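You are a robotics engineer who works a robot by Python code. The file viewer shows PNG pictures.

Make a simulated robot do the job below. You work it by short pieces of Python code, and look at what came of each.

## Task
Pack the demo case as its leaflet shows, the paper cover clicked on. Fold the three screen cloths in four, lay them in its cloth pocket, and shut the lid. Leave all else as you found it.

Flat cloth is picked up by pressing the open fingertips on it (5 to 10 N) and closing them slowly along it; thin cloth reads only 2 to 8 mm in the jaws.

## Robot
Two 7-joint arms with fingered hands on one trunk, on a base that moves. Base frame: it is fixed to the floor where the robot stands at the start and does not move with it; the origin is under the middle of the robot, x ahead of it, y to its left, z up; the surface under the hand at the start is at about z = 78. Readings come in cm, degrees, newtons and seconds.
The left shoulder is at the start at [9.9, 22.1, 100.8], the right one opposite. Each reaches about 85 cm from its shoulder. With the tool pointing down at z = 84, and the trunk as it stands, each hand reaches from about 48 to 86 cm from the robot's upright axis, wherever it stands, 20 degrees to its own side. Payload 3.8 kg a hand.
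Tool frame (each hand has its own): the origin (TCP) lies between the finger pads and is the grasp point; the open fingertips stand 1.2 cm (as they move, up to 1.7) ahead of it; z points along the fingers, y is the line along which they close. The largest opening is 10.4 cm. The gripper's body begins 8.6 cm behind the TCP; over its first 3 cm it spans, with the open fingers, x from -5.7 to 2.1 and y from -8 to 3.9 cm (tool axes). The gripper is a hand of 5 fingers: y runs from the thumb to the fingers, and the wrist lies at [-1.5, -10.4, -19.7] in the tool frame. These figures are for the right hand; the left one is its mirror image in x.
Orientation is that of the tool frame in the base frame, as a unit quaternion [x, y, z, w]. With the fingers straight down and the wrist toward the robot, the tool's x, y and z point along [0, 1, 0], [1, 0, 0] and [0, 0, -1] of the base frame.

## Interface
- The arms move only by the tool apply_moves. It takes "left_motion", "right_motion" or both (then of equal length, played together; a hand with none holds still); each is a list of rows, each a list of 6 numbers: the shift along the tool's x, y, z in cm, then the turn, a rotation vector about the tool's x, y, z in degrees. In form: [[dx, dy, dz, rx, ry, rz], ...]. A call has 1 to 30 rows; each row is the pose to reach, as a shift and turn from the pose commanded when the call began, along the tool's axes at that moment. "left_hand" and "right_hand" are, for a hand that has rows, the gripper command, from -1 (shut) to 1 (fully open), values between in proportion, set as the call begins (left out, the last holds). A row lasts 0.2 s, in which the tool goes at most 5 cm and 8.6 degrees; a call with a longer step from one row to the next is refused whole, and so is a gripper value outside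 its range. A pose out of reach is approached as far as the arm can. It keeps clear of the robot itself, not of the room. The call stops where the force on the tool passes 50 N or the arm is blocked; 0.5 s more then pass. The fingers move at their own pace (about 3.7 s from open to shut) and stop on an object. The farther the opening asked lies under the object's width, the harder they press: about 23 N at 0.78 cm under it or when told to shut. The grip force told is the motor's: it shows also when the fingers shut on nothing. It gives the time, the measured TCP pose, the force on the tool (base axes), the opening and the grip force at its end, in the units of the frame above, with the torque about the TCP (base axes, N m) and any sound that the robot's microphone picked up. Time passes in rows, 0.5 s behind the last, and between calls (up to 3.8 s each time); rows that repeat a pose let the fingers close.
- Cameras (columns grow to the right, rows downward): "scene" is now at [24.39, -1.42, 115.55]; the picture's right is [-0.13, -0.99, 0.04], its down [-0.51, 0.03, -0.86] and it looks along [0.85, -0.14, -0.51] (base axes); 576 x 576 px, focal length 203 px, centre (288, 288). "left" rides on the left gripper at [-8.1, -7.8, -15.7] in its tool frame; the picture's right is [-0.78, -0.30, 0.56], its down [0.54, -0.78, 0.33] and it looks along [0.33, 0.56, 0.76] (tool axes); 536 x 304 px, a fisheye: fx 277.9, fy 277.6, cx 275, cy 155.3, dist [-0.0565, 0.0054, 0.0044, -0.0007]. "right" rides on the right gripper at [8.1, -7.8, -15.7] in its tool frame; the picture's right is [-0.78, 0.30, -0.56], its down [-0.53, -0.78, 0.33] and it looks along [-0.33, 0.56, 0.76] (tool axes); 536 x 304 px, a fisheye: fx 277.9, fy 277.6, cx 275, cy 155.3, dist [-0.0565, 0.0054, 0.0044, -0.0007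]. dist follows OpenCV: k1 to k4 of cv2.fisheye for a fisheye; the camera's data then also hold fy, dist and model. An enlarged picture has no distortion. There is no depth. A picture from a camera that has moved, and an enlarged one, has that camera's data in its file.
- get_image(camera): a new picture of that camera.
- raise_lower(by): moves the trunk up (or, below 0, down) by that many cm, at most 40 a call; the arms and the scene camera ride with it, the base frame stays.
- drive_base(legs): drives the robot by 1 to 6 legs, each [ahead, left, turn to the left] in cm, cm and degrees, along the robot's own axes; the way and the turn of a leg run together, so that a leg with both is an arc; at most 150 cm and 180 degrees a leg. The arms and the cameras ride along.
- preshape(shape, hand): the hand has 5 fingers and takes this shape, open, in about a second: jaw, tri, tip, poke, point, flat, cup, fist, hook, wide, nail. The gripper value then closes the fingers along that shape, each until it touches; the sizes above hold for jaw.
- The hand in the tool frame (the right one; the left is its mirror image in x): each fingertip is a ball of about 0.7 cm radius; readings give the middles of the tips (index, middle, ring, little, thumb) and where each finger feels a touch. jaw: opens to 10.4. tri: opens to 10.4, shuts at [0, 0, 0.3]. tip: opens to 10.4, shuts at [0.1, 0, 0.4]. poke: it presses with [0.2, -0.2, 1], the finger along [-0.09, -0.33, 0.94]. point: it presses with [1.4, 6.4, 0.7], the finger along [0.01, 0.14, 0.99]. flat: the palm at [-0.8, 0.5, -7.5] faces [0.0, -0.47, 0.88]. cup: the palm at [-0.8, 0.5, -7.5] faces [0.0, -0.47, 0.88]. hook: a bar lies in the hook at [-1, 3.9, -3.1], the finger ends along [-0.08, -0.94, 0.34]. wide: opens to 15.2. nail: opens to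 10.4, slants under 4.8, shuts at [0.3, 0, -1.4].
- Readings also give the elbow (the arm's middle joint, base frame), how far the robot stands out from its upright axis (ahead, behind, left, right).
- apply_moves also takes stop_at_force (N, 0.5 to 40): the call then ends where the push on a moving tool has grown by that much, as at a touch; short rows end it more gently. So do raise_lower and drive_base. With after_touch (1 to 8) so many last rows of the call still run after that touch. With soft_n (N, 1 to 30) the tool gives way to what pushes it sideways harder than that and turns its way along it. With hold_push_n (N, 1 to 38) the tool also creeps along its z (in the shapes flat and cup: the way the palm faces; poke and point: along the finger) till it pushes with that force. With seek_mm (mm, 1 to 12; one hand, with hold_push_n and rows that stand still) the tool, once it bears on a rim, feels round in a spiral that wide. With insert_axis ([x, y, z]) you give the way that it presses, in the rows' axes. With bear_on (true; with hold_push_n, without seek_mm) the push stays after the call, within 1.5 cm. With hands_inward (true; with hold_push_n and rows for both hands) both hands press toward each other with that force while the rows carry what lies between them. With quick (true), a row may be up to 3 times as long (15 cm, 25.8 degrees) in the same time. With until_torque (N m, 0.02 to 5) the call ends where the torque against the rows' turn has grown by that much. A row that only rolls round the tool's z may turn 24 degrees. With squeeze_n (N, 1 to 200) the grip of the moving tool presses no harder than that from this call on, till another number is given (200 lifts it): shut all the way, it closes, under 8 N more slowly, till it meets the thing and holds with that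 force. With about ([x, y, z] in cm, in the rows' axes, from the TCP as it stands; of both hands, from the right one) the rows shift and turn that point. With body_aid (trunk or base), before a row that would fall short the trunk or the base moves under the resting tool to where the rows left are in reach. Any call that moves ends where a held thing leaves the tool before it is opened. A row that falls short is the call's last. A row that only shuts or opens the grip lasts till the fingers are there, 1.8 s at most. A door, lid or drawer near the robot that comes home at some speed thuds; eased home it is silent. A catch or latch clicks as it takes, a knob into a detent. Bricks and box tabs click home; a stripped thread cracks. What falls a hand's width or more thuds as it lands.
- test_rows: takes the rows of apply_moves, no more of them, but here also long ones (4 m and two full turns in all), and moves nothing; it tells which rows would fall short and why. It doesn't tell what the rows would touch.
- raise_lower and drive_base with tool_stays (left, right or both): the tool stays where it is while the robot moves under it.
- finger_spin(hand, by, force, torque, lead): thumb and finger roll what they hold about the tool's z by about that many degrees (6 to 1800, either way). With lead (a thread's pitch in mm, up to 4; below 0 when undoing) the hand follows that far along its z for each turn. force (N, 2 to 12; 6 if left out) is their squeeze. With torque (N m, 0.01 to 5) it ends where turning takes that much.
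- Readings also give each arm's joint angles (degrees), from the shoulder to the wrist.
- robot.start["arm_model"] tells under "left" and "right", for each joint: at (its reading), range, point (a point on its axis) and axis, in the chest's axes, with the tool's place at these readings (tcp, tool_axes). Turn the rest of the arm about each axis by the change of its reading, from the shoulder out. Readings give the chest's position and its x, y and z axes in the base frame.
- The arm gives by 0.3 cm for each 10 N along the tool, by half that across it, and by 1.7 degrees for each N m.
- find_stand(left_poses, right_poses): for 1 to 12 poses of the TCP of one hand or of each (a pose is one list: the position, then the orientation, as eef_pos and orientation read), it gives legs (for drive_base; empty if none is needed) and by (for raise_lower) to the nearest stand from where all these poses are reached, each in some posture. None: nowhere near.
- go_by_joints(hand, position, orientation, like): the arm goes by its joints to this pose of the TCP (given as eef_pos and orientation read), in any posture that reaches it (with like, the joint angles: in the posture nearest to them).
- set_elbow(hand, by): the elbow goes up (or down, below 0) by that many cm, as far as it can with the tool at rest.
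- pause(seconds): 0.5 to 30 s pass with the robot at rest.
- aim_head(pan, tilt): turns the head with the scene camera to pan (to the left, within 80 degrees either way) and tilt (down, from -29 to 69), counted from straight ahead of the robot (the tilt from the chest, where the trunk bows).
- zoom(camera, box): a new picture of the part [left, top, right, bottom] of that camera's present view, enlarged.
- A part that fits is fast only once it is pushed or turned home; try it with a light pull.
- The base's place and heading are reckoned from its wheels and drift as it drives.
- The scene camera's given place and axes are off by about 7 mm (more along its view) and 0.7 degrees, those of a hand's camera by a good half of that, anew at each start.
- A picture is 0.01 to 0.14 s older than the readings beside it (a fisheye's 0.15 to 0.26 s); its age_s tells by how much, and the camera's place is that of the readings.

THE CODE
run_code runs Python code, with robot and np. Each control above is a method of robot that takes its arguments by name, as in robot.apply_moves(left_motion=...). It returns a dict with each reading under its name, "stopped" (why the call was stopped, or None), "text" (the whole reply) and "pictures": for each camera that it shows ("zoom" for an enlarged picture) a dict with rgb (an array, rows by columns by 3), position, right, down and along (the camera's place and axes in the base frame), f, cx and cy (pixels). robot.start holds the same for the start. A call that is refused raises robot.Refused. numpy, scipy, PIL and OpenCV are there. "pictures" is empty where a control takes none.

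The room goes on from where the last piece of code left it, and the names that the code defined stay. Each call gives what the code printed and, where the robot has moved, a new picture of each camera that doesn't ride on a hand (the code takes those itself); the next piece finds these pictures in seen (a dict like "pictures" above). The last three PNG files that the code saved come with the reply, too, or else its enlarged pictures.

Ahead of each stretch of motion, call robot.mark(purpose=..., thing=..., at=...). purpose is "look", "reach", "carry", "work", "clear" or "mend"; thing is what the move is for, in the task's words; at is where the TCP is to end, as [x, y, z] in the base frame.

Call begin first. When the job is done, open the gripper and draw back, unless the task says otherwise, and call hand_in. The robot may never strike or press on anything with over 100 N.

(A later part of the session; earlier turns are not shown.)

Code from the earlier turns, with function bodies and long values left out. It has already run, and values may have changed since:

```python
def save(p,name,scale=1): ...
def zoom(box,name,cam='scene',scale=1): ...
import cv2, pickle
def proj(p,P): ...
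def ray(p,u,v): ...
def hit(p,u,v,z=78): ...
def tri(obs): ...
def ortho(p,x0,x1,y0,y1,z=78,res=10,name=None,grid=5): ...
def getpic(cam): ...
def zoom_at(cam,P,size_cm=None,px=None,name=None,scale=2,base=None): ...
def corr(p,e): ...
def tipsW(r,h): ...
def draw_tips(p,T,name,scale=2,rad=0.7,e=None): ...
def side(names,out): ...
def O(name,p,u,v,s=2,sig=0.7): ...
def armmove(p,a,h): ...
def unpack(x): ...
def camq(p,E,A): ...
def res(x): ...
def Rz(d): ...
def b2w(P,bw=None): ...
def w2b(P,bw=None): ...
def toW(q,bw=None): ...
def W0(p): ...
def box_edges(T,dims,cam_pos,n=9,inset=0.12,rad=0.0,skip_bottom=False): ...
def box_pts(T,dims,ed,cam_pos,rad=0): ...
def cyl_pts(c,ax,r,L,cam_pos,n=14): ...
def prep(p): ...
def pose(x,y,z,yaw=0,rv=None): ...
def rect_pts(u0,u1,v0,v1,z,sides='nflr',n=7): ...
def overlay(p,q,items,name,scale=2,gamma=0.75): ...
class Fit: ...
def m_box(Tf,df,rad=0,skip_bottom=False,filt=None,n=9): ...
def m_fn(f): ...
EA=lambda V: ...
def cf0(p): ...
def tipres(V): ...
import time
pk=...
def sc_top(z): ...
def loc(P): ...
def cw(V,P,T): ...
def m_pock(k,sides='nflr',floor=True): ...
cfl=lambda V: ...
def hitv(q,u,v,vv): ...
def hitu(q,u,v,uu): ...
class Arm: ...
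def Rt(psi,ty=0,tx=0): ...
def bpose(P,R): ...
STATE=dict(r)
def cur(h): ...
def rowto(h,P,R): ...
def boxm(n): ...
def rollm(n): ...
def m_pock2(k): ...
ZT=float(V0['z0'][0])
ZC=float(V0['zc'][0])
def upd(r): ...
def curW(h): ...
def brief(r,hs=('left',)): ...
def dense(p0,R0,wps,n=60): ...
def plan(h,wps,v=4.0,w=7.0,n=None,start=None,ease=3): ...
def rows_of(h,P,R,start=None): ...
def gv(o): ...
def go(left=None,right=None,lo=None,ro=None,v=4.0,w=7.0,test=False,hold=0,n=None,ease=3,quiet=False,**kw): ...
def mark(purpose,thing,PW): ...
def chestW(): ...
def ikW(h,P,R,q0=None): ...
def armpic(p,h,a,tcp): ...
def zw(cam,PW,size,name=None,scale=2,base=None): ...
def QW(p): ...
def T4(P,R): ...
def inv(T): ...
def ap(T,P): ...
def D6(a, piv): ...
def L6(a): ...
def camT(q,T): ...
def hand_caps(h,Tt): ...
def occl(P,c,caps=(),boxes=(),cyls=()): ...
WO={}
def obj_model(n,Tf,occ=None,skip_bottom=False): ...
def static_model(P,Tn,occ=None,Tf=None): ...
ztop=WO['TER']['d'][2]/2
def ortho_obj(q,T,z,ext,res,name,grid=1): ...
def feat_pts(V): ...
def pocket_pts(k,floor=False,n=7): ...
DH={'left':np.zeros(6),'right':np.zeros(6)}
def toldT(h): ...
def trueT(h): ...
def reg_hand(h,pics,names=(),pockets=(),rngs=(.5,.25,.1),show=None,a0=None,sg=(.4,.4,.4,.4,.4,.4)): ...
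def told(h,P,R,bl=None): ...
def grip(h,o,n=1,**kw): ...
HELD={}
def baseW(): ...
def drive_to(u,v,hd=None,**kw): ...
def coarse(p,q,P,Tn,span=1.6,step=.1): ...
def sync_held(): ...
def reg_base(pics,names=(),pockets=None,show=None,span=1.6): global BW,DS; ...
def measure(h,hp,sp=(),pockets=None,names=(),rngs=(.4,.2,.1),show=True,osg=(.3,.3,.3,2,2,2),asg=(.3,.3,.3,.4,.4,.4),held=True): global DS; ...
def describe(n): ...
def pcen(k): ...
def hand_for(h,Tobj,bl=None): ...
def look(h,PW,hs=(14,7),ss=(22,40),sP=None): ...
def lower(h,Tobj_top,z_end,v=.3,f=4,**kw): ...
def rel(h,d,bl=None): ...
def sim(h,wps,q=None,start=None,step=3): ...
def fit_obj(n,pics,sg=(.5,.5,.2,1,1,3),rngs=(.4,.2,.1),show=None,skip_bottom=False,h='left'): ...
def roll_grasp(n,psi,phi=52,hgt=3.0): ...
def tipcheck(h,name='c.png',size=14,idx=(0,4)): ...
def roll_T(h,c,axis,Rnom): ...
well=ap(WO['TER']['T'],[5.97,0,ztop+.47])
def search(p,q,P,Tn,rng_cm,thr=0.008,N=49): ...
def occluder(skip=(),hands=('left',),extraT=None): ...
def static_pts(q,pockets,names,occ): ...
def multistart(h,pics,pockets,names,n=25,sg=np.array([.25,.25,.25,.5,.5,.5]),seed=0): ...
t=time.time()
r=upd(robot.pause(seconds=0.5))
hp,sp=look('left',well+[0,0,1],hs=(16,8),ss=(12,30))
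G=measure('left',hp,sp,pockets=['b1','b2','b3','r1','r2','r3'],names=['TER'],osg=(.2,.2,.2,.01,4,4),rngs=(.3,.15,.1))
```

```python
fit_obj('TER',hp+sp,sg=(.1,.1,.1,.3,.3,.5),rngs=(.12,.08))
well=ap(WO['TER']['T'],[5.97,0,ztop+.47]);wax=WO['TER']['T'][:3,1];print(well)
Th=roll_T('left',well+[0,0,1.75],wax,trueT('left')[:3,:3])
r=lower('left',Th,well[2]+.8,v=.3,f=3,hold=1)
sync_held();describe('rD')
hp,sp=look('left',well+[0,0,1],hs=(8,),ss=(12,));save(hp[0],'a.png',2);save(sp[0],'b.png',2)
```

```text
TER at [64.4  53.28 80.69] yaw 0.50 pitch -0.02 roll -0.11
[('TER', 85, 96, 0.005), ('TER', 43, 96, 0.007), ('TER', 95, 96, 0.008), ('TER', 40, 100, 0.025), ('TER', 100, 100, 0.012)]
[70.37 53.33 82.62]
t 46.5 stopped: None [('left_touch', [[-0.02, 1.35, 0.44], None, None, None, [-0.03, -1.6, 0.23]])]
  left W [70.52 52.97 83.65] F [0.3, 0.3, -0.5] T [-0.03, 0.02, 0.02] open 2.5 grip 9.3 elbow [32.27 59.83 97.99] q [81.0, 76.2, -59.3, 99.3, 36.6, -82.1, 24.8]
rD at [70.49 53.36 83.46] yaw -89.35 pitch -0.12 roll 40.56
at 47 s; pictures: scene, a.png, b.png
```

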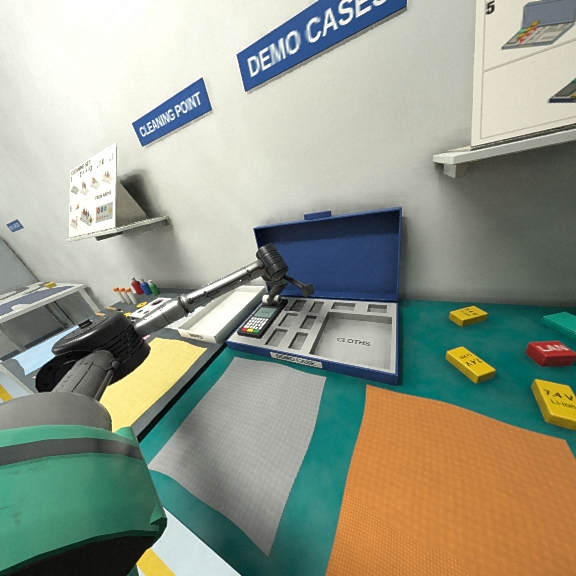

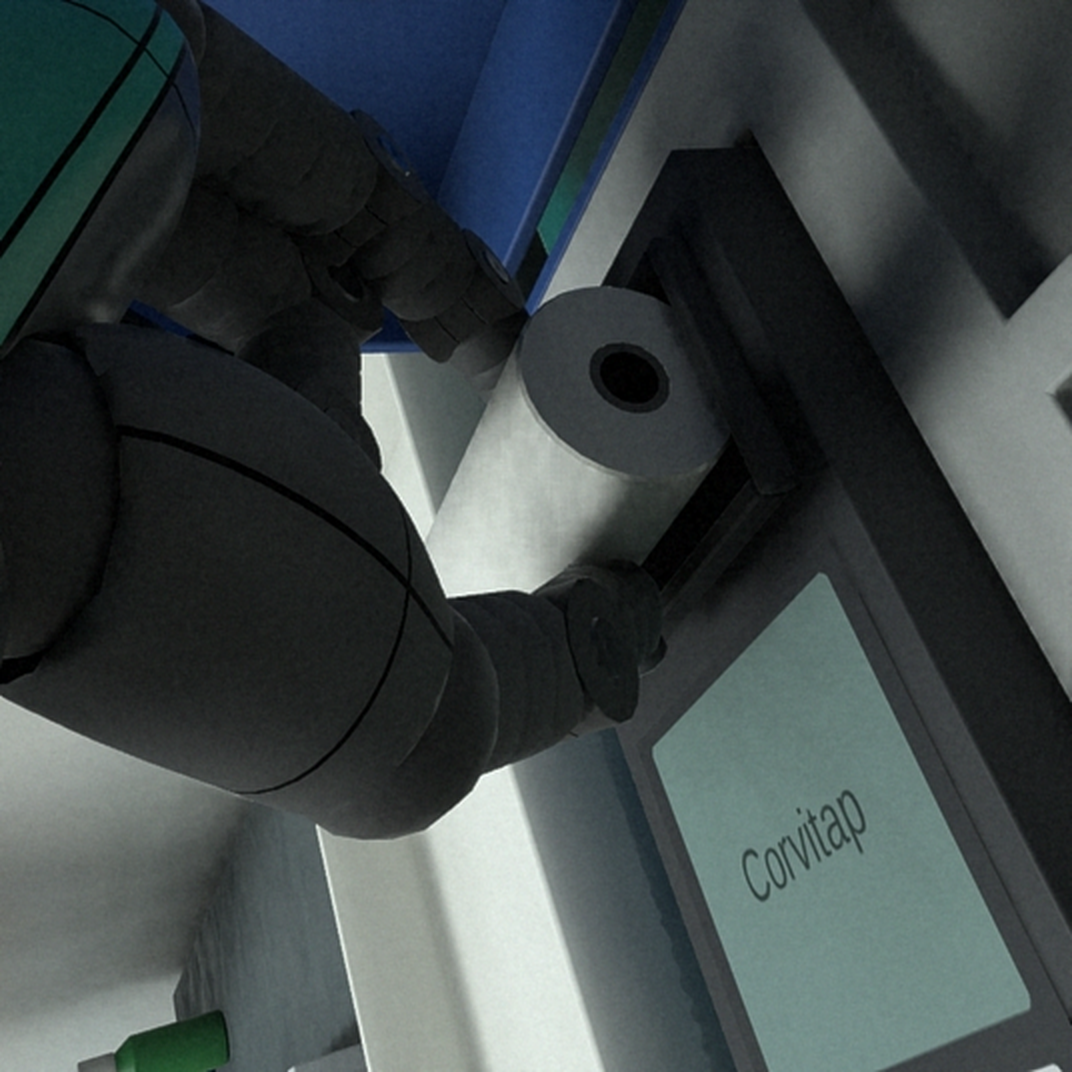

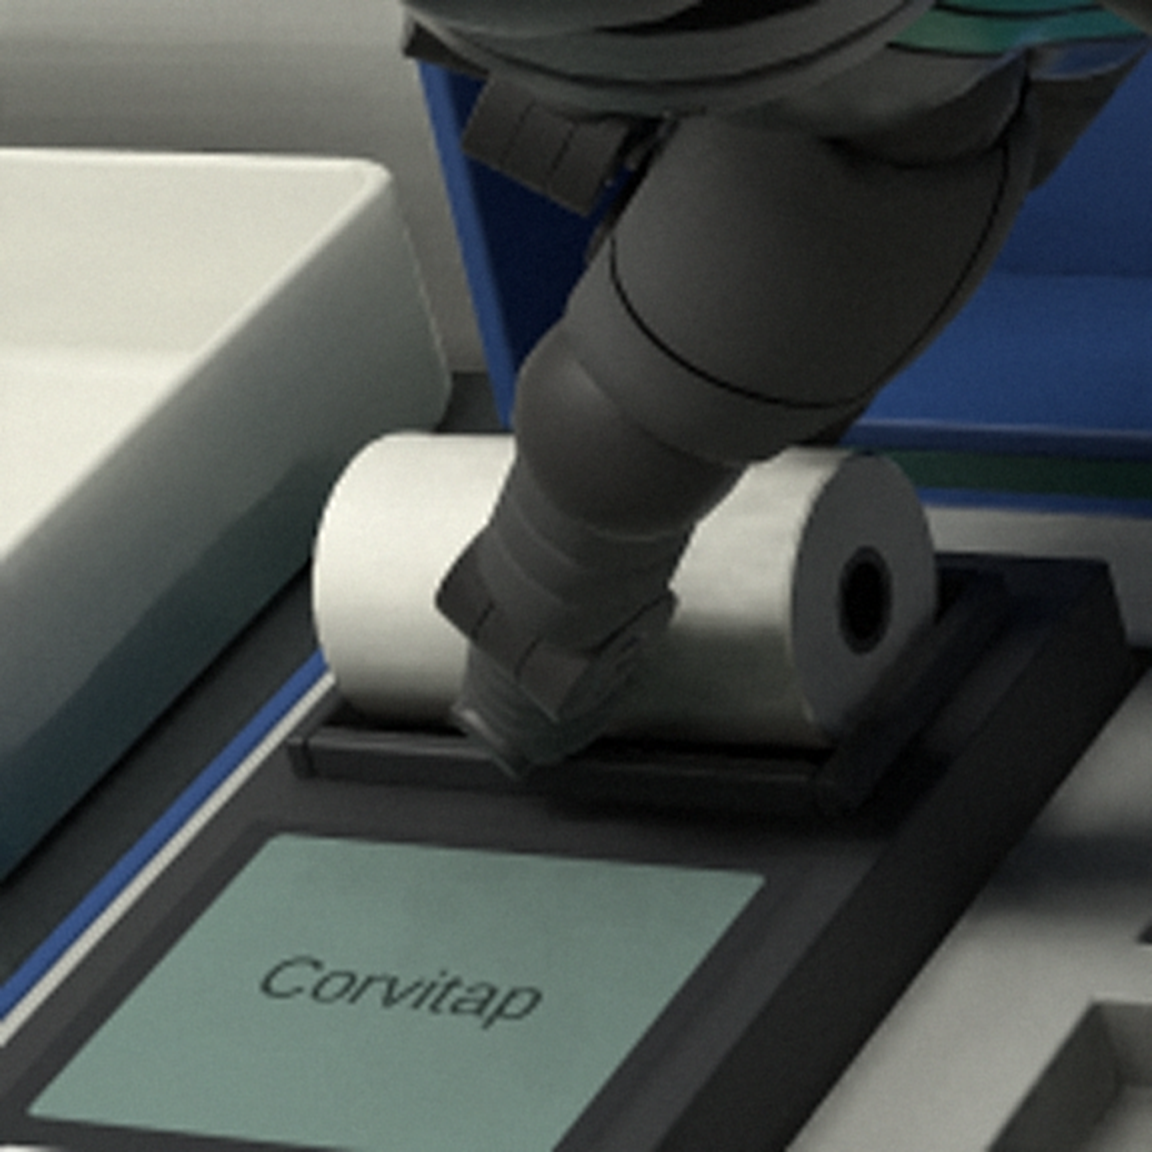

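```python
mark('clear','paper roll',[60,42,92])
r=grip('left',4.3);print(r['text'].split('\n')[0:3])
del HELD['left']
p,R=curW('left')
r=go(left=[(p+[-.5,-.5,4.5],R,2.5),([60,42,91],Rt(-30))],v=3.2)
WO['rD']['T']=T4(well+[0,0,-.82],Rz(-89.5))
Sb=getpic('scene');p=zw('scene',well,14,'a.png',base=Sb)
```

```text
t 48.2 stopped: None [('left_mean force', [0.26, 0.32, -0.42]), ('right_mean force', [0.1, 0.19, 0.05])]
  left W [70.51 52.96 83.67] F [0.3, 0.2, -0.3] T [-0.01, 0.02, 0.03] open 4.28 grip 0.1 elbow [32.27 59.83 97.99] q [81.0, 76.2, -59.3, 99.3, 36.6, -82.1, 24.8]
  tips [[0.04, 2.72, 0.34], [0.93, -0.37, -4.67], [2.51, -0.89, -5.64], [3.7, -0.8, -6.27], [0.01, -2.9, 0.26]]
['t: 48.2', 'left_eef_pos: [53.45, 70.15, 83.67]', 'left_orientation: [0.578, 0.754, 0.185, -0.253]']
t 50.6 stopped: None []
  left W [59.89 42.04 91.07] F [0.1, 0.1, -0.1] T [-0.02, 0.0, -0.01] open 4.28 grip 0.1 elbow [ 23.35  63.91 103.29] q [83.4, 97.4, -50.5, 113.1, 96.9, -65.2, 3.6]
at 51 s; pictures: scene, a.png
```

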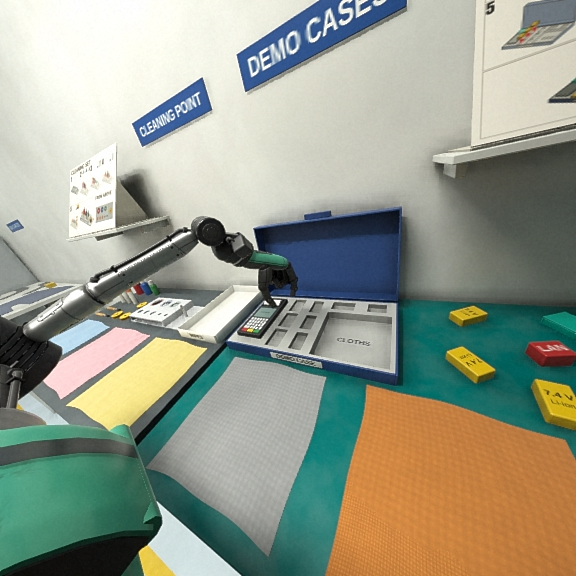

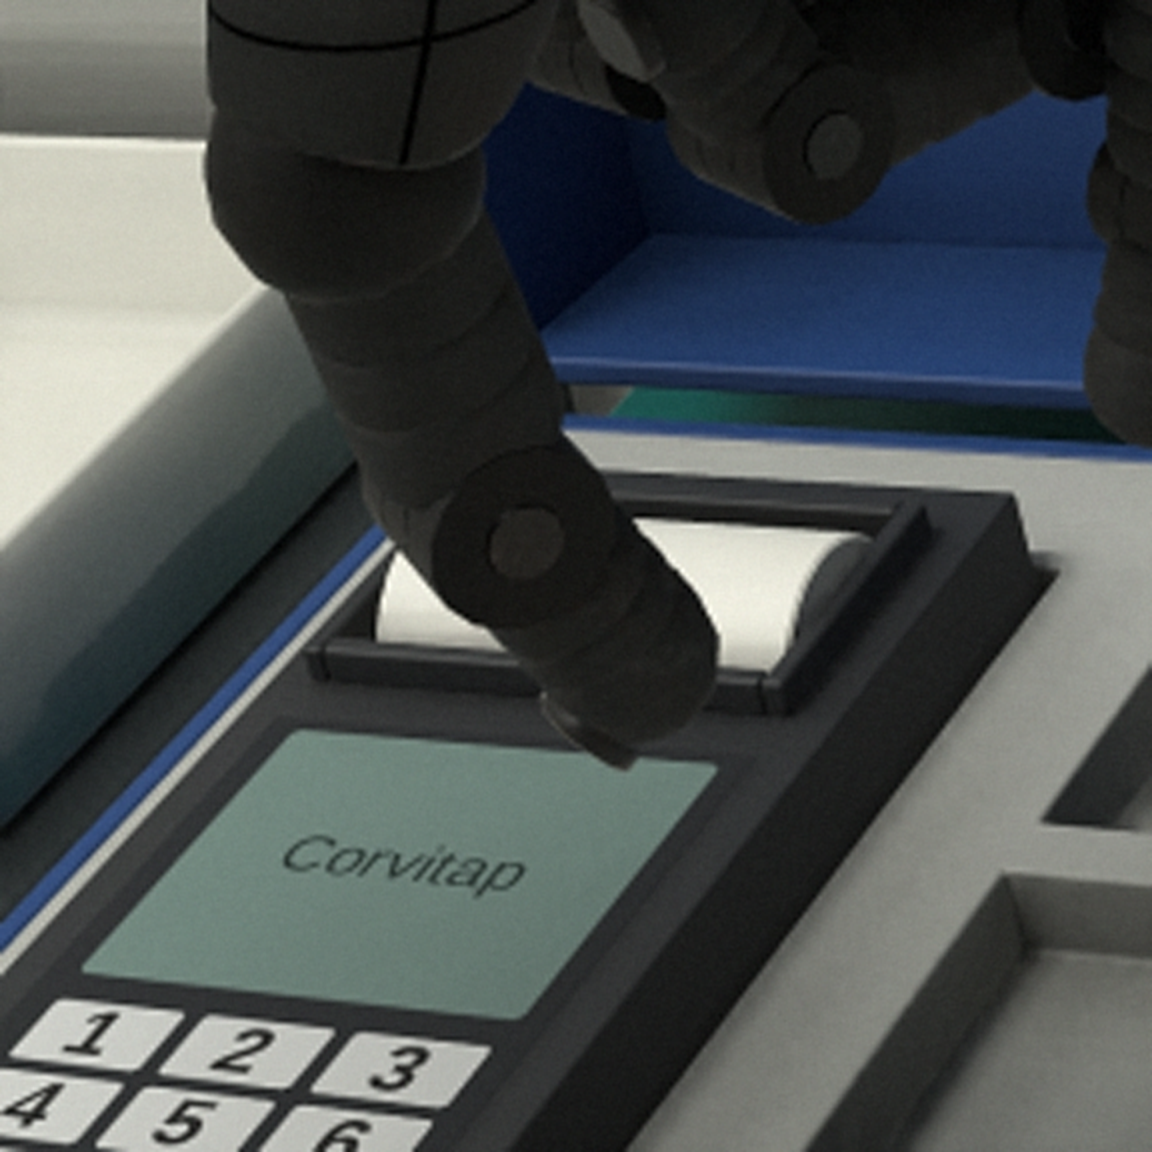

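```python
mark('reach','paper cover',[74.4,-13.5,79.5])
r=upd(robot.preshape(shape='tri',hand='left'));print(r['left_fingertips'])
r=drive_to(1.1,-0.5)
r=upd(robot.aim_head(pan=30,tilt=14));brief(r)
Sb=getpic('scene');ps=zw('scene',[64,40,81],42,base=Sb);ps2=zw('scene',[64,-5,80],30,base=Sb);ps3=zw('scene',[73,-26,80],22,base=Sb)
reg_base([ps,ps2,ps3],names=['B1','B2','B3','LAN','COV','rA','rB','rC','TER'],pockets=[k for k in pk if k!='T'],show='a.png')
print(baseW(),curW('left')[0])
```

```text
[[-0.82, 5.54, 0.43], [1.0, 5.39, 0.54], [2.51, -0.76, -5.51], [3.71, -0.79, -6.21], [0.01, -5.8, 0.16]]
drove None 53.2 [  1.07  -0.52 -15.66]
t 54.5 stopped: None []
  left W [60.48 24.85 91.03] F [0.1, 0.2, -0.1] T [-0.04, 0.01, -0.01] open 9.66 grip 0.1 elbow [ 23.96  46.69 103.29] q [83.4, 97.4, -50.5, 113.1, 96.9, -65.3, 3.6]
s [-0.01 -0.03  0.   -0.01  0.02 -0.05] +- [0.01 0.01 0.02 0.01 0.02 0.01]
[('b1', 28, 28, 0.006), ('b2', 28, 28, 0.008), ('b3', 13, 14, 0.016), ('r1', 28, 28, 0.005), ('r2', 21, 21, 0.005), ('r3', 22, 22, 0.007), ('P', 28, 28, 0.01), ('L', 11, 28, 0.005), ('C', 38, 48, 0.011), ('TER', 95, 108, 0.014), ('B1', 76, 76, 0.009), ('B2', 94, 96, 0.02), ('B3', 96, 96, 0.046), ('LAN', 102, 102, 0.028), ('COV', 90, 90, 0.006), ('rA', 39, 39, 0.005), ('rB', 39, 39, 0.004), ('rC', 19, 39, 0.013)]
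BW [ 0.1  -0.05 15.91] base [  1.06  -0.54 -15.71]
[  1.06  -0.54 -15.71] [60.49 24.79 91.03]
at 56 s; pictures: scene, a.png
```

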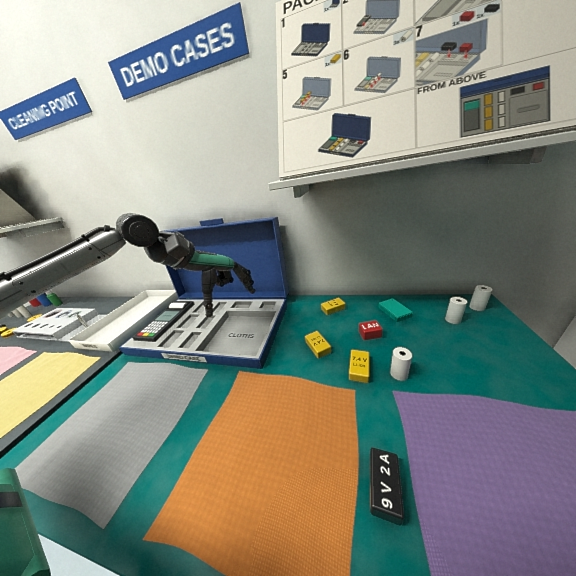

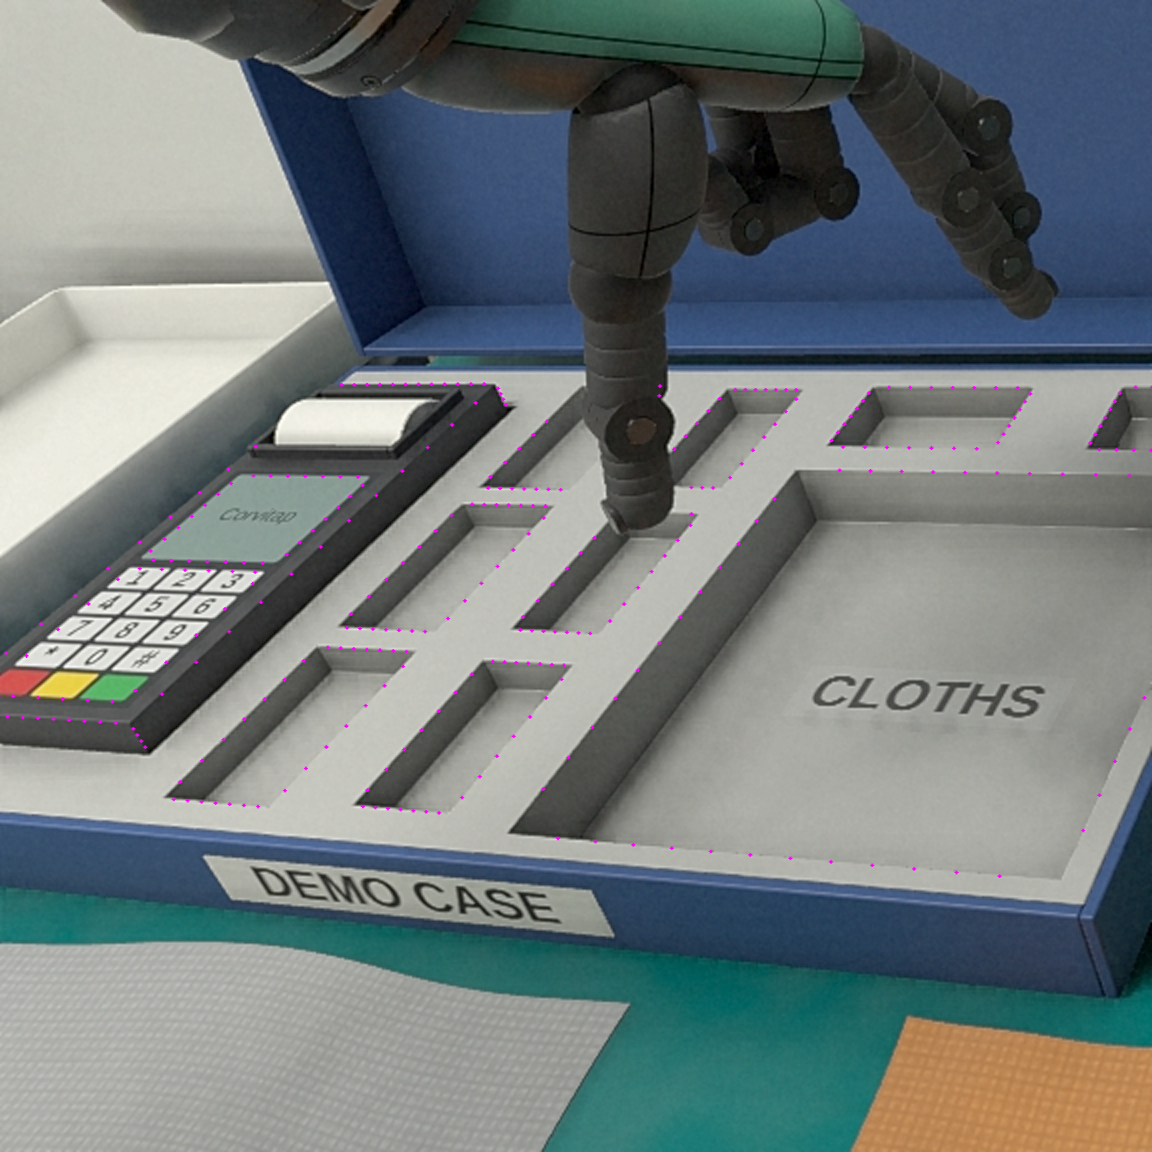

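```python
def yaw_of(n): x=WO[n]['T'][:3,0];return np.degrees(np.arctan2(x[1],x[0]))
c=WO['COV']['T'][:3,3];Rg=Rt(yaw_of('COV')-90);Pg=np.array([c[0],c[1],ZT+1.0+.4])
wp=[([66,3,85.3],Rt(-50),8),told('left',Pg+[0,0,3.2],Rg)]
go(left=wp,test=True);sim('left',wp+[told('left',Pg,Rg)])
mark('reach','paper cover',Pg)
r=go(left=wp,lo=6.4,v=3.2,hold=2);print(r['left_fingertips'])
hp,sp=look('left',c,hs=(18,9),ss=(16,))
multistart('left',hp,[],['COV','rB','rC','LAN'],n=8)
G=measure('left',hp,sp,pockets=[],names=['COV','rB','rC','LAN'],rngs=(.2,.1))
```

```text
13 rows: every row is in reach
left 
   [62.3 17.8 89.2] [ 81.  85. -49. 112.  89. -68.   7.] err 0.0 elbow [ 29.  45. 100.] wrist [ 55.  25. 109.]
   [65.   7.4 86.5] [ 88.  65. -57. 105.  81. -69.   6.] err 0.0 elbow [37. 39. 97.] wrist [ 59.  16. 106.]
   [68.9 -2.8 84.3] [ 93.  45. -63.  87.  78. -68.   0.] err 0.0 elbow [43. 31. 96.] wrist [ 64.   7. 104.]
   [ 73.8 -12.5  82.4] [ 96.  21. -63.  56.  77. -66. -14.] err 0.0 elbow [46. 19. 96.] wrist [ 70.  -3. 102.]
   [ 74.3 -13.6  79.2] [ 94.  18. -61.  51.  75. -64. -18.] err 0.0 elbow [45. 17. 95.] wrist [71. -4. 99.]
t 61.5 stopped: None [('left_mean force', [0.16, 0.13, 0.03]), ('right_mean force', [-0.12, 0.21, -0.08])]
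  left W [ 74.33 -13.59  82.4 ] F [0.0, 0.0, 0.0] T [-0.01, 0.0, 0.0] open 6.24 grip 0.0 elbow [45.47 16.52 96.49] q [96.4, 17.1, -60.2, 51.0, 74.9, -67.6, -17.4]
[[-0.81, 3.94, 0.4], [0.91, 3.96, 0.48], [2.51, -0.76, -5.51], [3.62, -0.88, -6.25], [-0.01, -3.9, 0.3]]
multistart [(121, [0.15, 0.01, 0.3, -0.1, 0.04, 0.11]), (117, [0.17, -0.0, 0.32, -0.01, 0.11, 0.06])] worst 61
a [ 0.2  -0.02  0.31  0.03  0.41 -0.  ] +- [0.01 0.01 0.02 0.1  0.16 0.03]
s [ 0.03  0.01  0.01  0.01  0.03 -0.02] +- [0.06 0.05 0.06 0.07 0.06 0.06]
[('l:COV', 61, 0.098), ('l:rB', 39, 0.026), ('l:rC', 34, 0.035), ('l:LAN', 102, 0.019), ('l:COV', 50, 0.048), ('l:LAN', 16, 0.027), ('s:COV', 38, 0.028), ('s:LAN', 37, 0.024)]
at 61 s; pictures: scene, a.png, b.png
```

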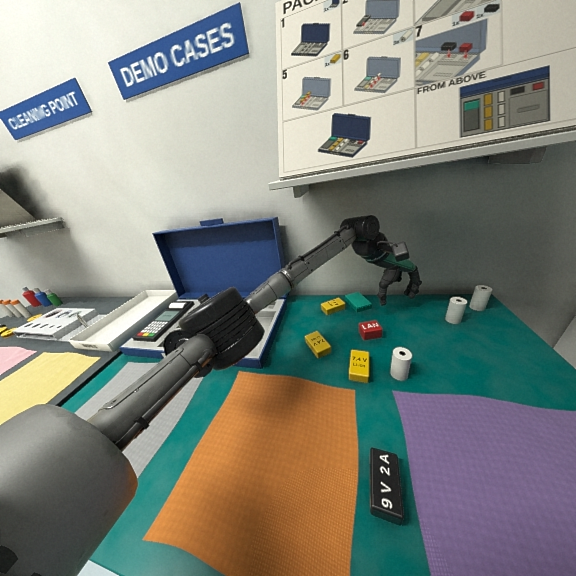

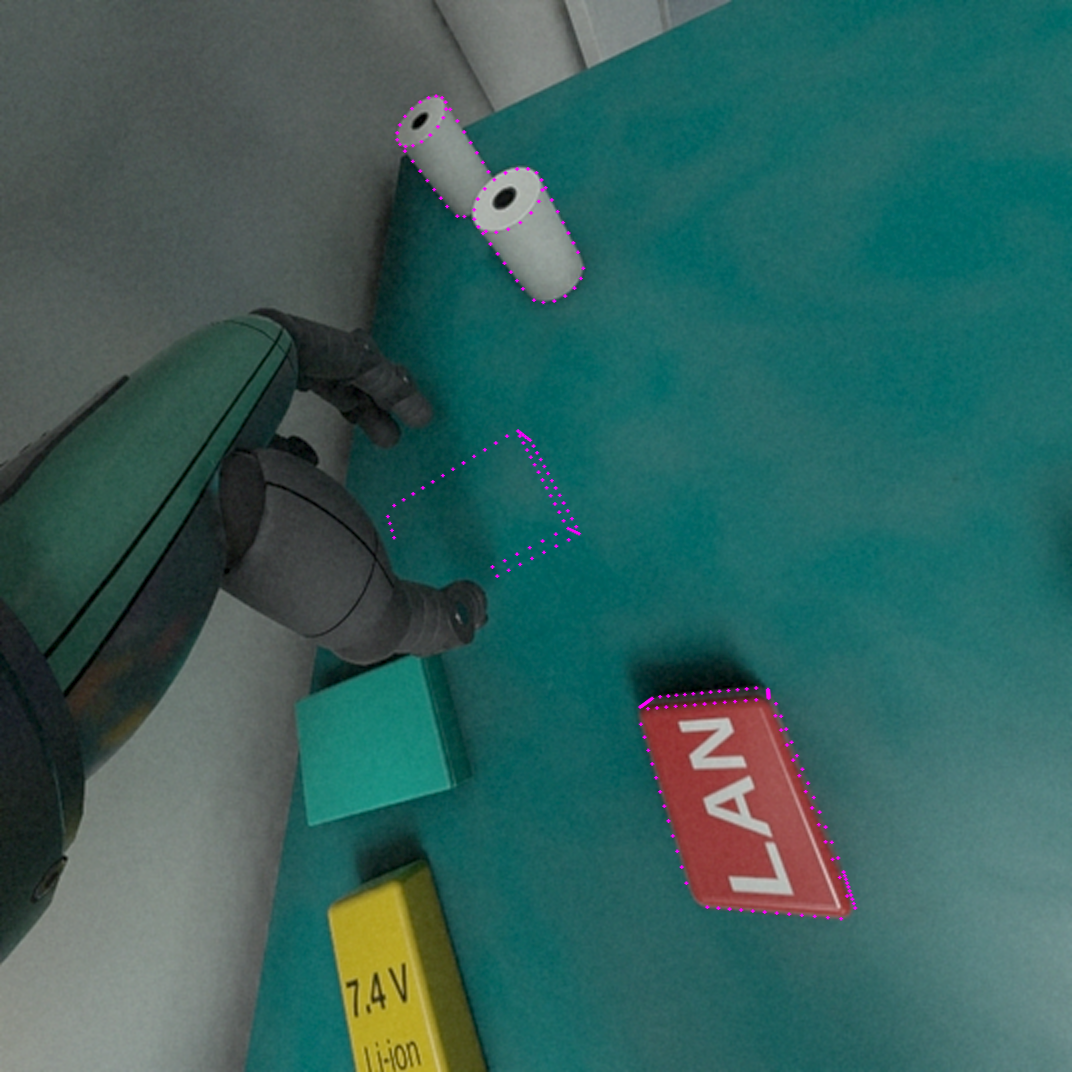

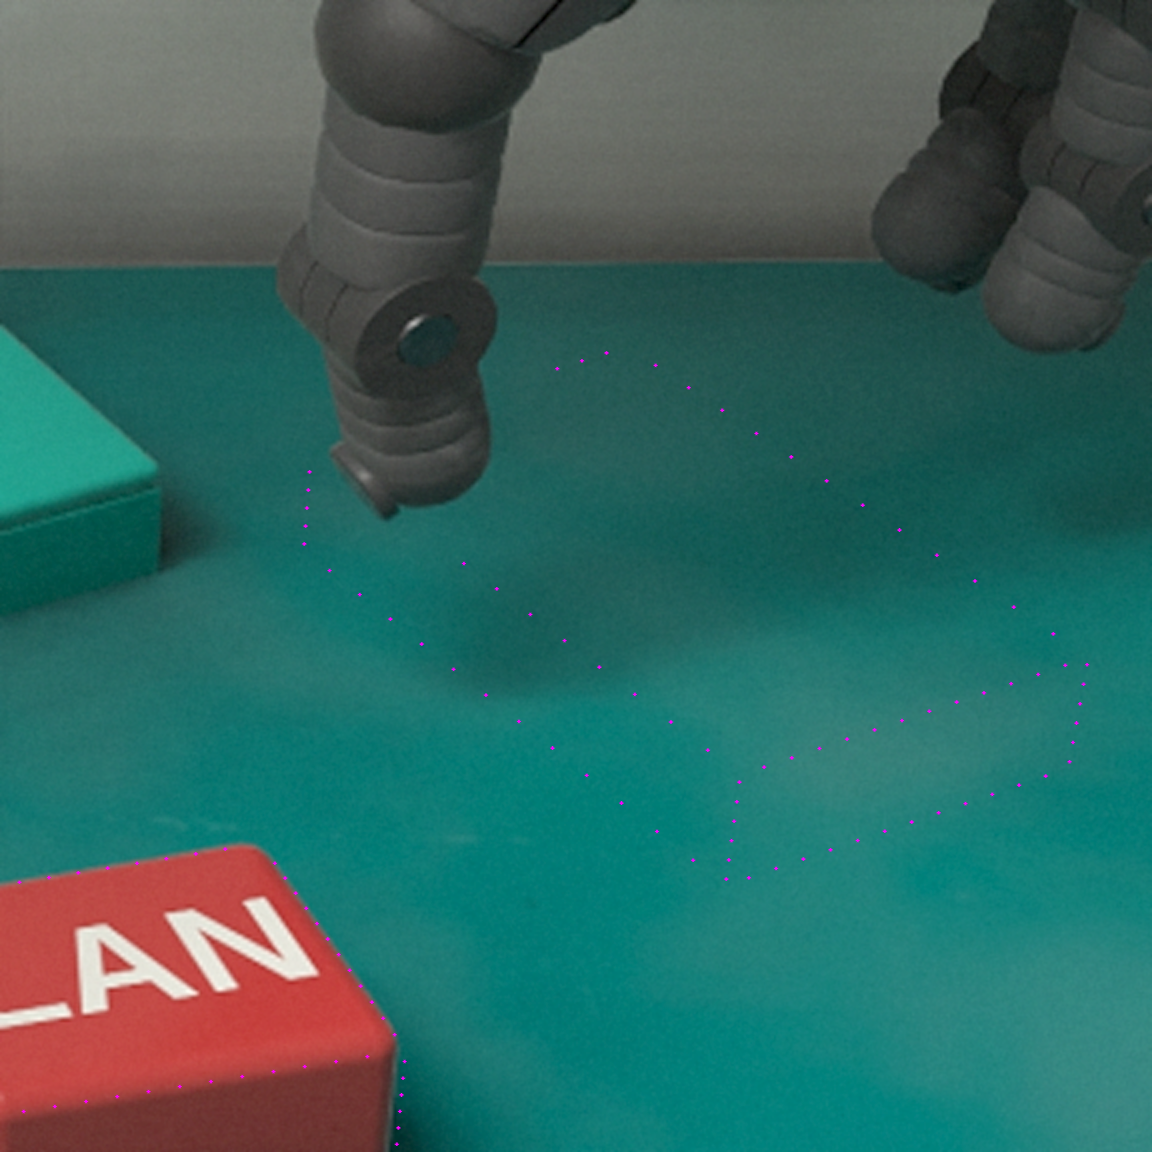

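```python
print(r['text'])
Sb=getpic('scene');ps2=zw('scene',[68,-3,80],32,base=Sb);q=QW(ps2)
ortho(q,52,86,-22,14,z=ZT+1.62,res=30,name='a.png',grid=2)
Hb=getpic('left');pl=zw('left',[77,-4,79],14,'b.png',base=Hb)
```

```text
t: 61.5
left_eef_pos: [75.31, 7.25, 82.4]
left_orientation: [0.922, 0.388, -0.005, -0.005]
left_force: [0.0, 0.0, 0.0]
left_mean force: [0.16, 0.13, 0.03]
left_ft_torque: [-0.01, 0.0, 0.0]
left_opening: 6.24
left_finger_force: 0.0
left_shape: tri
left_fingertips: [[-0.81, 3.94, 0.4], [0.91, 3.96, 0.48], [2.51, -0.76, -5.51], [3.62, -0.88, -6.25], [-0.01, -3.9, 0.3]]
left_joint angles: [96.4, 17.1, -60.2, 51.0, 74.9, -67.6, -17.4]
left_elbow: [39.3, 28.3, 96.49]
right_eef_pos: [37.2, -42.87, 97.98]
right_orientation: [0.674, 0.738, 0.001, -0.001]
right_force: [-0.2, 0.2, 0.0]
right_mean force: [-0.12, 0.21, -0.08]
right_ft_torque: [0.0, -0.03, -0.01]
right_opening: 10.36
right_finger_force: 0.0
right_shape: jaw
right_fingertips: [[0.57, 5.83, 0.26], [-1.13, 5.9, 0.38], [-2.81, 5.84, -0.06], [-4.25, 5.66, -1.93], [-0.07, -5.97, 0.18]]
right_joint angles: [130.7, 116.5, -72.1, 127.7, 101.2, -89.3, 8.2]
right_elbow: [1.0, -49.5, 97.8]
left joints allow a turn about the tool's z of: [20.0, -100.0]
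trunk travel left (down, up): [-10.7, 35.0]
robot x, y, heading: [1.27, -0.28, 0.2]
stands out: [81.0, 32.0, 36.0, 56.0]
chest position: [7.25, 0.05, 102.18]
chest axes: [[0.9497, 0.0018, -0.3132], [-0.0019, 1.0, 0.0], [0.3132, 0.0006, 0.9497]]
head pan, tilt: [30.0, 14.0]
at 61 s; pictures: a.png, b.png
```

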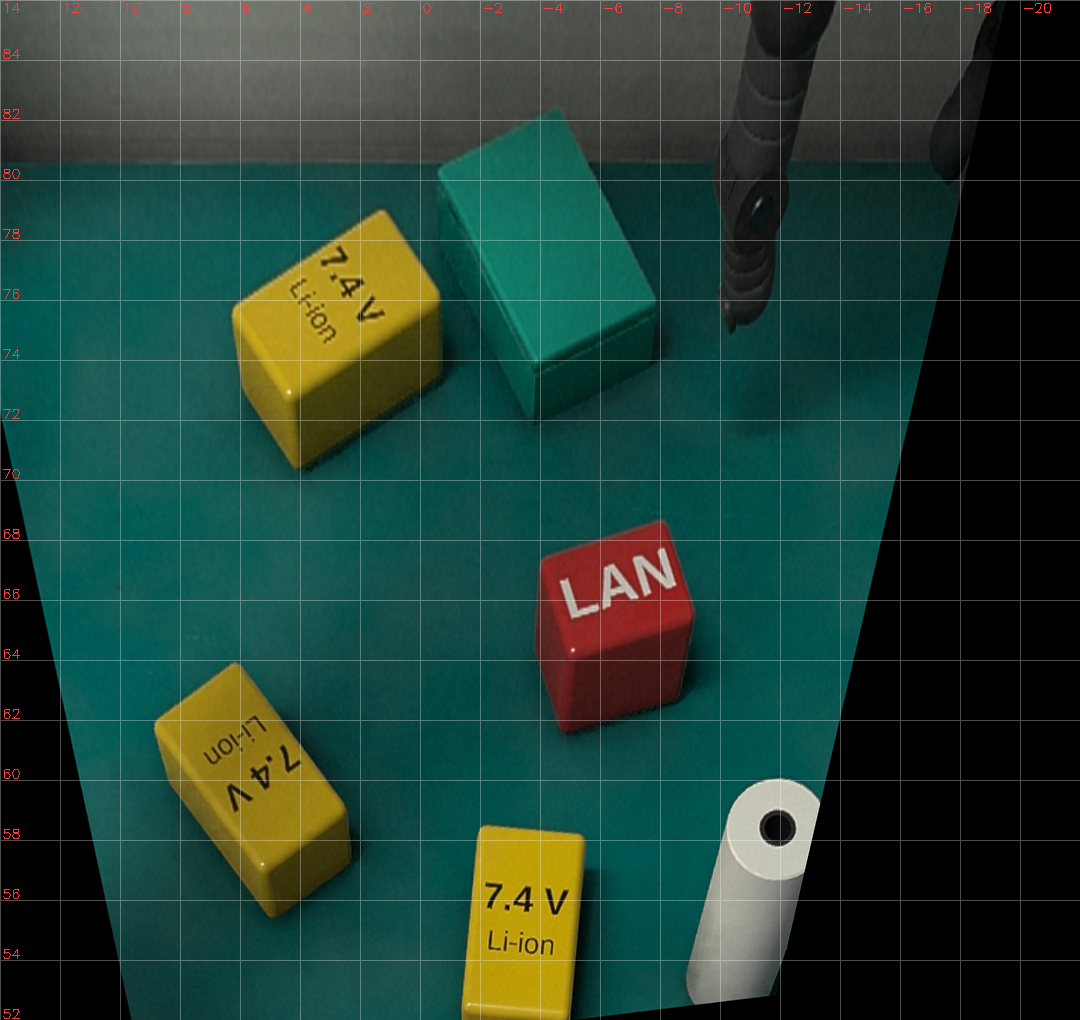

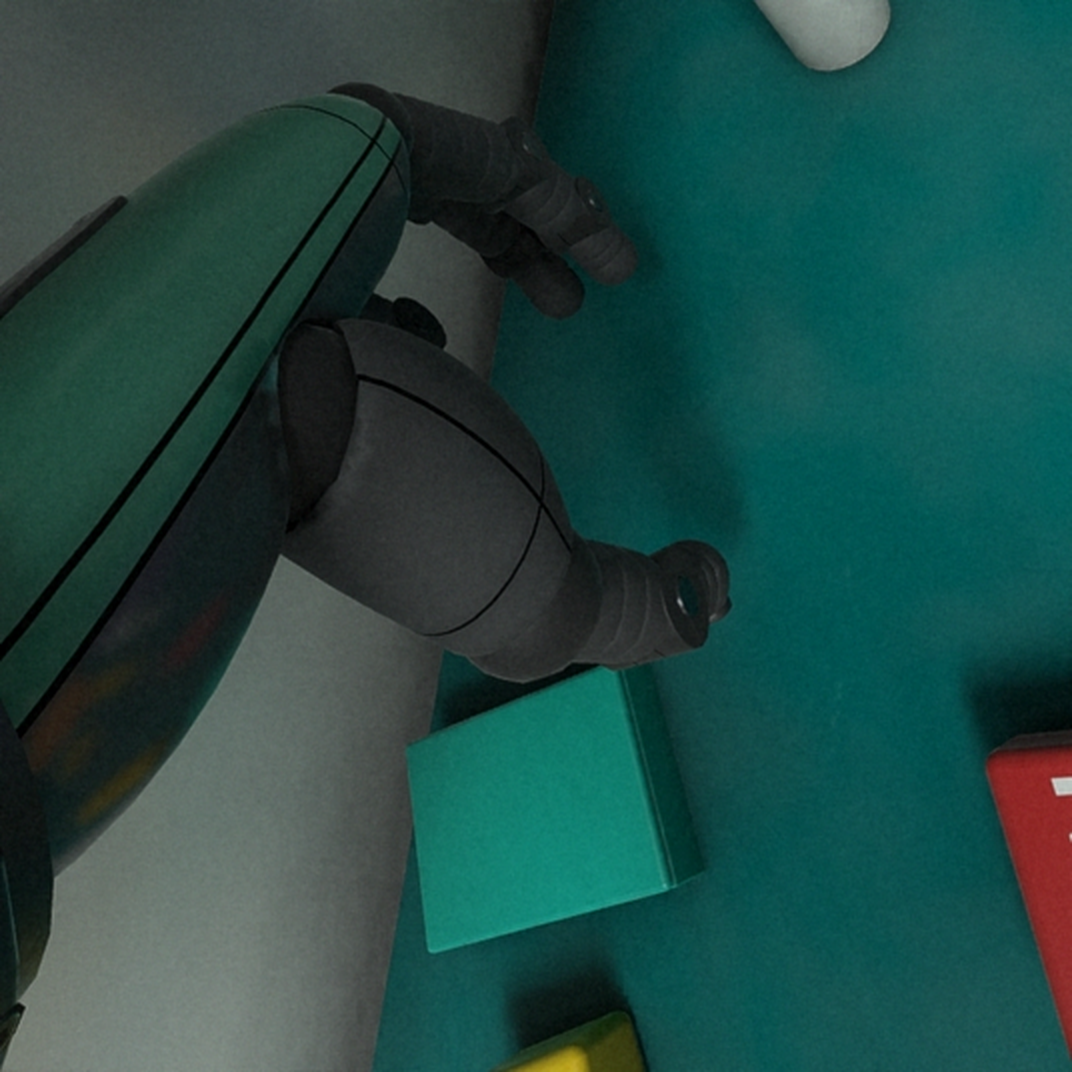

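```python
WO['COV']['T']=pose(78.15,-4.2,ZT+WO['COV']['d'][2]/2,27)
hp=[pl,zw('left',[72,-14,80],22,base=Hb)];sp=[zw('scene',[77,-1,79],16,base=Sb),ps2]
multistart('left',hp,[],['rB','rC','LAN','B3'],n=8)
G=measure('left',hp,sp,pockets=[],names=['B3','rB','rC','LAN','B2','B1'],rngs=(.2,.1),show=False)
G=fit_obj('COV',[sp[0],pl],sg=(.5,.5,.02,.05,.05,3),show='a.png')
Ti=inv(WO['COV']['T']);d=WO['B3']['d']/2
print([ap(Ti,ap(WO['B3']['T'],[sx*d[0],sy*d[1],0]))[:2] for sx in(1,-1) for sy in(-1,1)])
```

```text
multistart [(157, [0.15, 0.01, 0.34, -0.01, 0.05, 0.17]), (157, [0.15, 0.01, 0.33, 0.0, 0.04, 0.18])] worst 111
a [ 0.16  0.04  0.32 -0.05 -0.27  0.17] +- [0.01 0.01 0.02 0.06 0.1  0.03]
s [ 0.05 -0.01  0.04  0.01  0.08 -0.03] +- [0.02 0.03 0.04 0.05 0.04 0.02]
[('l:B3', 26, 0.03), ('l:rB', 10, 0.023), ('l:LAN', 28, 0.055), ('l:B3', 96, 0.032), ('l:rB', 39, 0.025), ('l:rC', 32, 0.064), ('l:LAN', 102, 0.043), ('l:B1', 48, 0.023), ('s:B3', 96, 0.032), ('s:LAN', 18, 0.022), ('s:B3', 96, 0.041), ('s:LAN', 102, 0.027), ('s:B2', 96, 0.022), ('s:B1', 49, 0.009)]
COV at [78.21 -4.29 78.8 ] yaw 26.93 pitch -0.01 roll -0.00
[('COV', 75, 90, 0.015), ('COV', 49, 49, 0.012)]
[array([-0.84,  4.25]), array([2.75, 4.71]), array([-1.62, 10.43]), array([ 1.97, 10.88])]
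at 61 s; pictures: a.png
```

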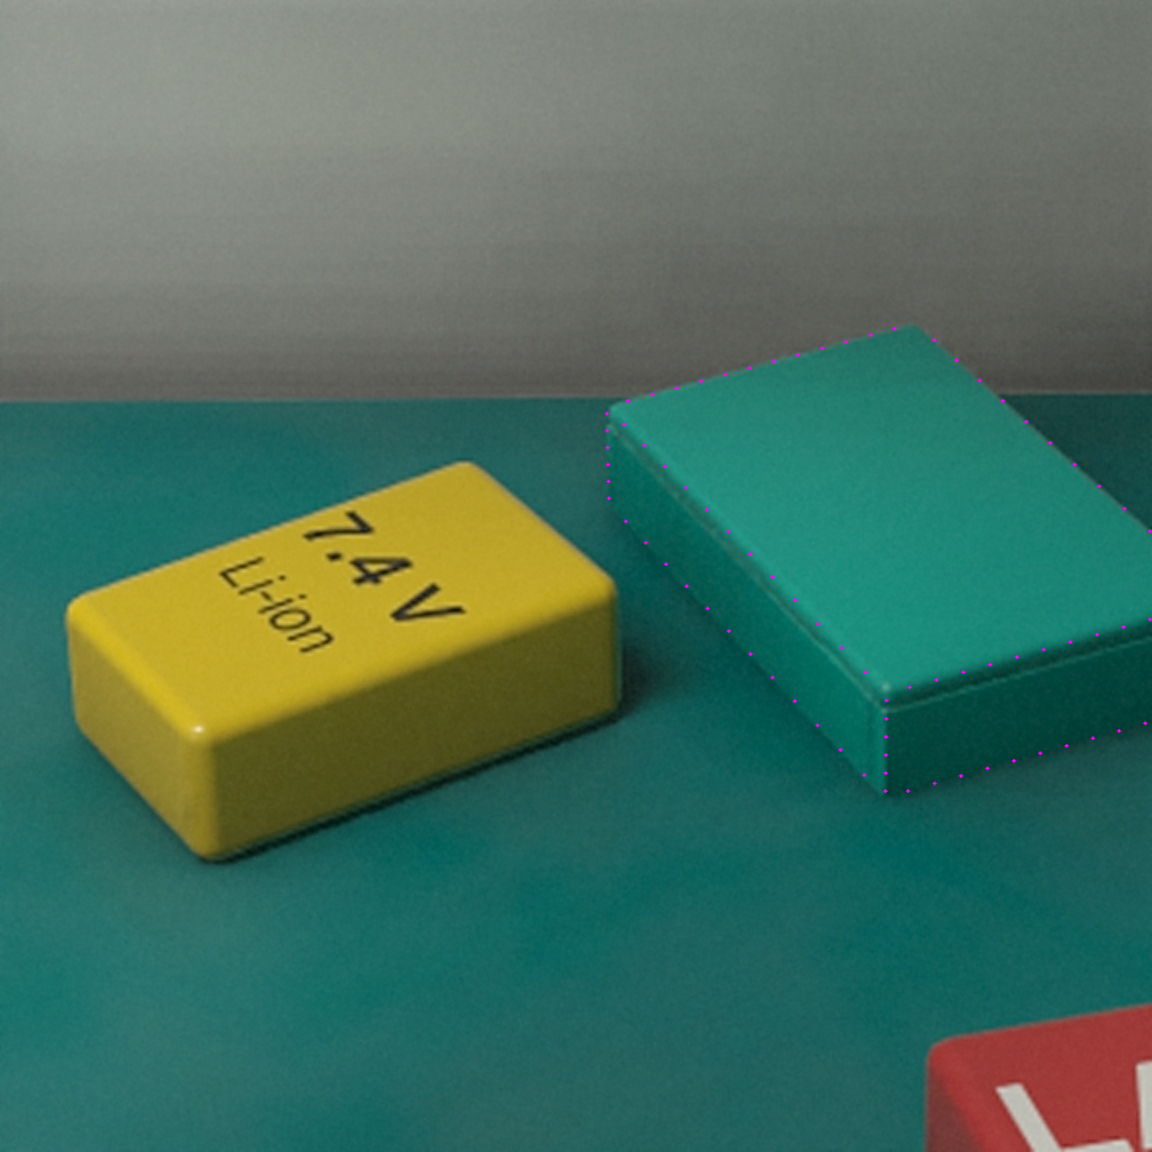

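```python
Tc=WO['COV']['T'];c=ap(Tc,[-2.1,0,0]);Rg=Rt(yaw_of('COV')-90);Pg=np.array([c[0],c[1],ZT+1.42])
wp=[told('left',Pg+[0,0,2.5],Rg)]
go(left=wp+[told('left',Pg,Rg)],test=True)
mark('reach','paper cover',Pg)
r=go(left=wp,lo=5.8,v=2.5,hold=2);print(r['left_fingertips'])
hp,sp=look('left',c,hs=(20,9),ss=(16,))
multistart('left',hp,[],['COV','rB','rC','LAN','B3'],n=8)
G=measure('left',hp,sp,pockets=[],names=['COV','rB','rC','LAN','B3'],rngs=(.2,.1))
print(ap(inv(Tc),ap(trueT('left'),np.array(STATE['left_fingertips'])[[0,1,4]])))
```

```text
5 rows: every row is in reach
left 
t 63.1 stopped: None [('left_mean force', [-0.07, 0.13, -0.07]), ('right_mean force', [-0.07, 0.15, -0.15])]
  left W [76.23 -5.25 81.66] F [0.0, 0.0, -0.1] T [0.01, 0.0, 0.02] open 5.68 grip 0.0 elbow [45.22 21.88 95.71] q [93.8, 27.3, -57.6, 54.4, 81.2, -69.1, -28.0]
[[-0.79, 3.66, 0.35], [0.91, 3.55, 0.48], [2.51, -0.76, -5.51], [3.62, -0.8, -6.15], [-0.03, -3.69, 0.29]]
multistart [(165, [0.16, 0.05, 0.33, -0.42, -0.47, 0.06]), (163, [0.16, 0.05, 0.33, -0.42, -0.47, 0.07])] worst 105
a [ 0.16  0.06  0.33 -0.49 -0.54  0.07] +- [0.01 0.01 0.01 0.05 0.14 0.03]
s [ 0.05  0.05  0.02  0.04  0.06 -0.1 ] +- [0.05 0.05 0.06 0.06 0.05 0.04]
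[('l:COV', 52, 0.035), ('l:rB', 39, 0.026), ('l:rC', 34, 0.063), ('l:LAN', 102, 0.032), ('l:B3', 57, 0.026), ('l:COV', 51, 0.034), ('l:B3', 18, 0.031), ('s:COV', 65, 0.012), ('s:LAN', 40, 0.021), ('s:B3', 39, 0.027)]
[[-2.82 -3.64  2.89]
 [-1.12 -3.53  2.76]
 [-2.07  3.71  2.84]]
at 63 s; pictures: scene, a.png, b.png
```

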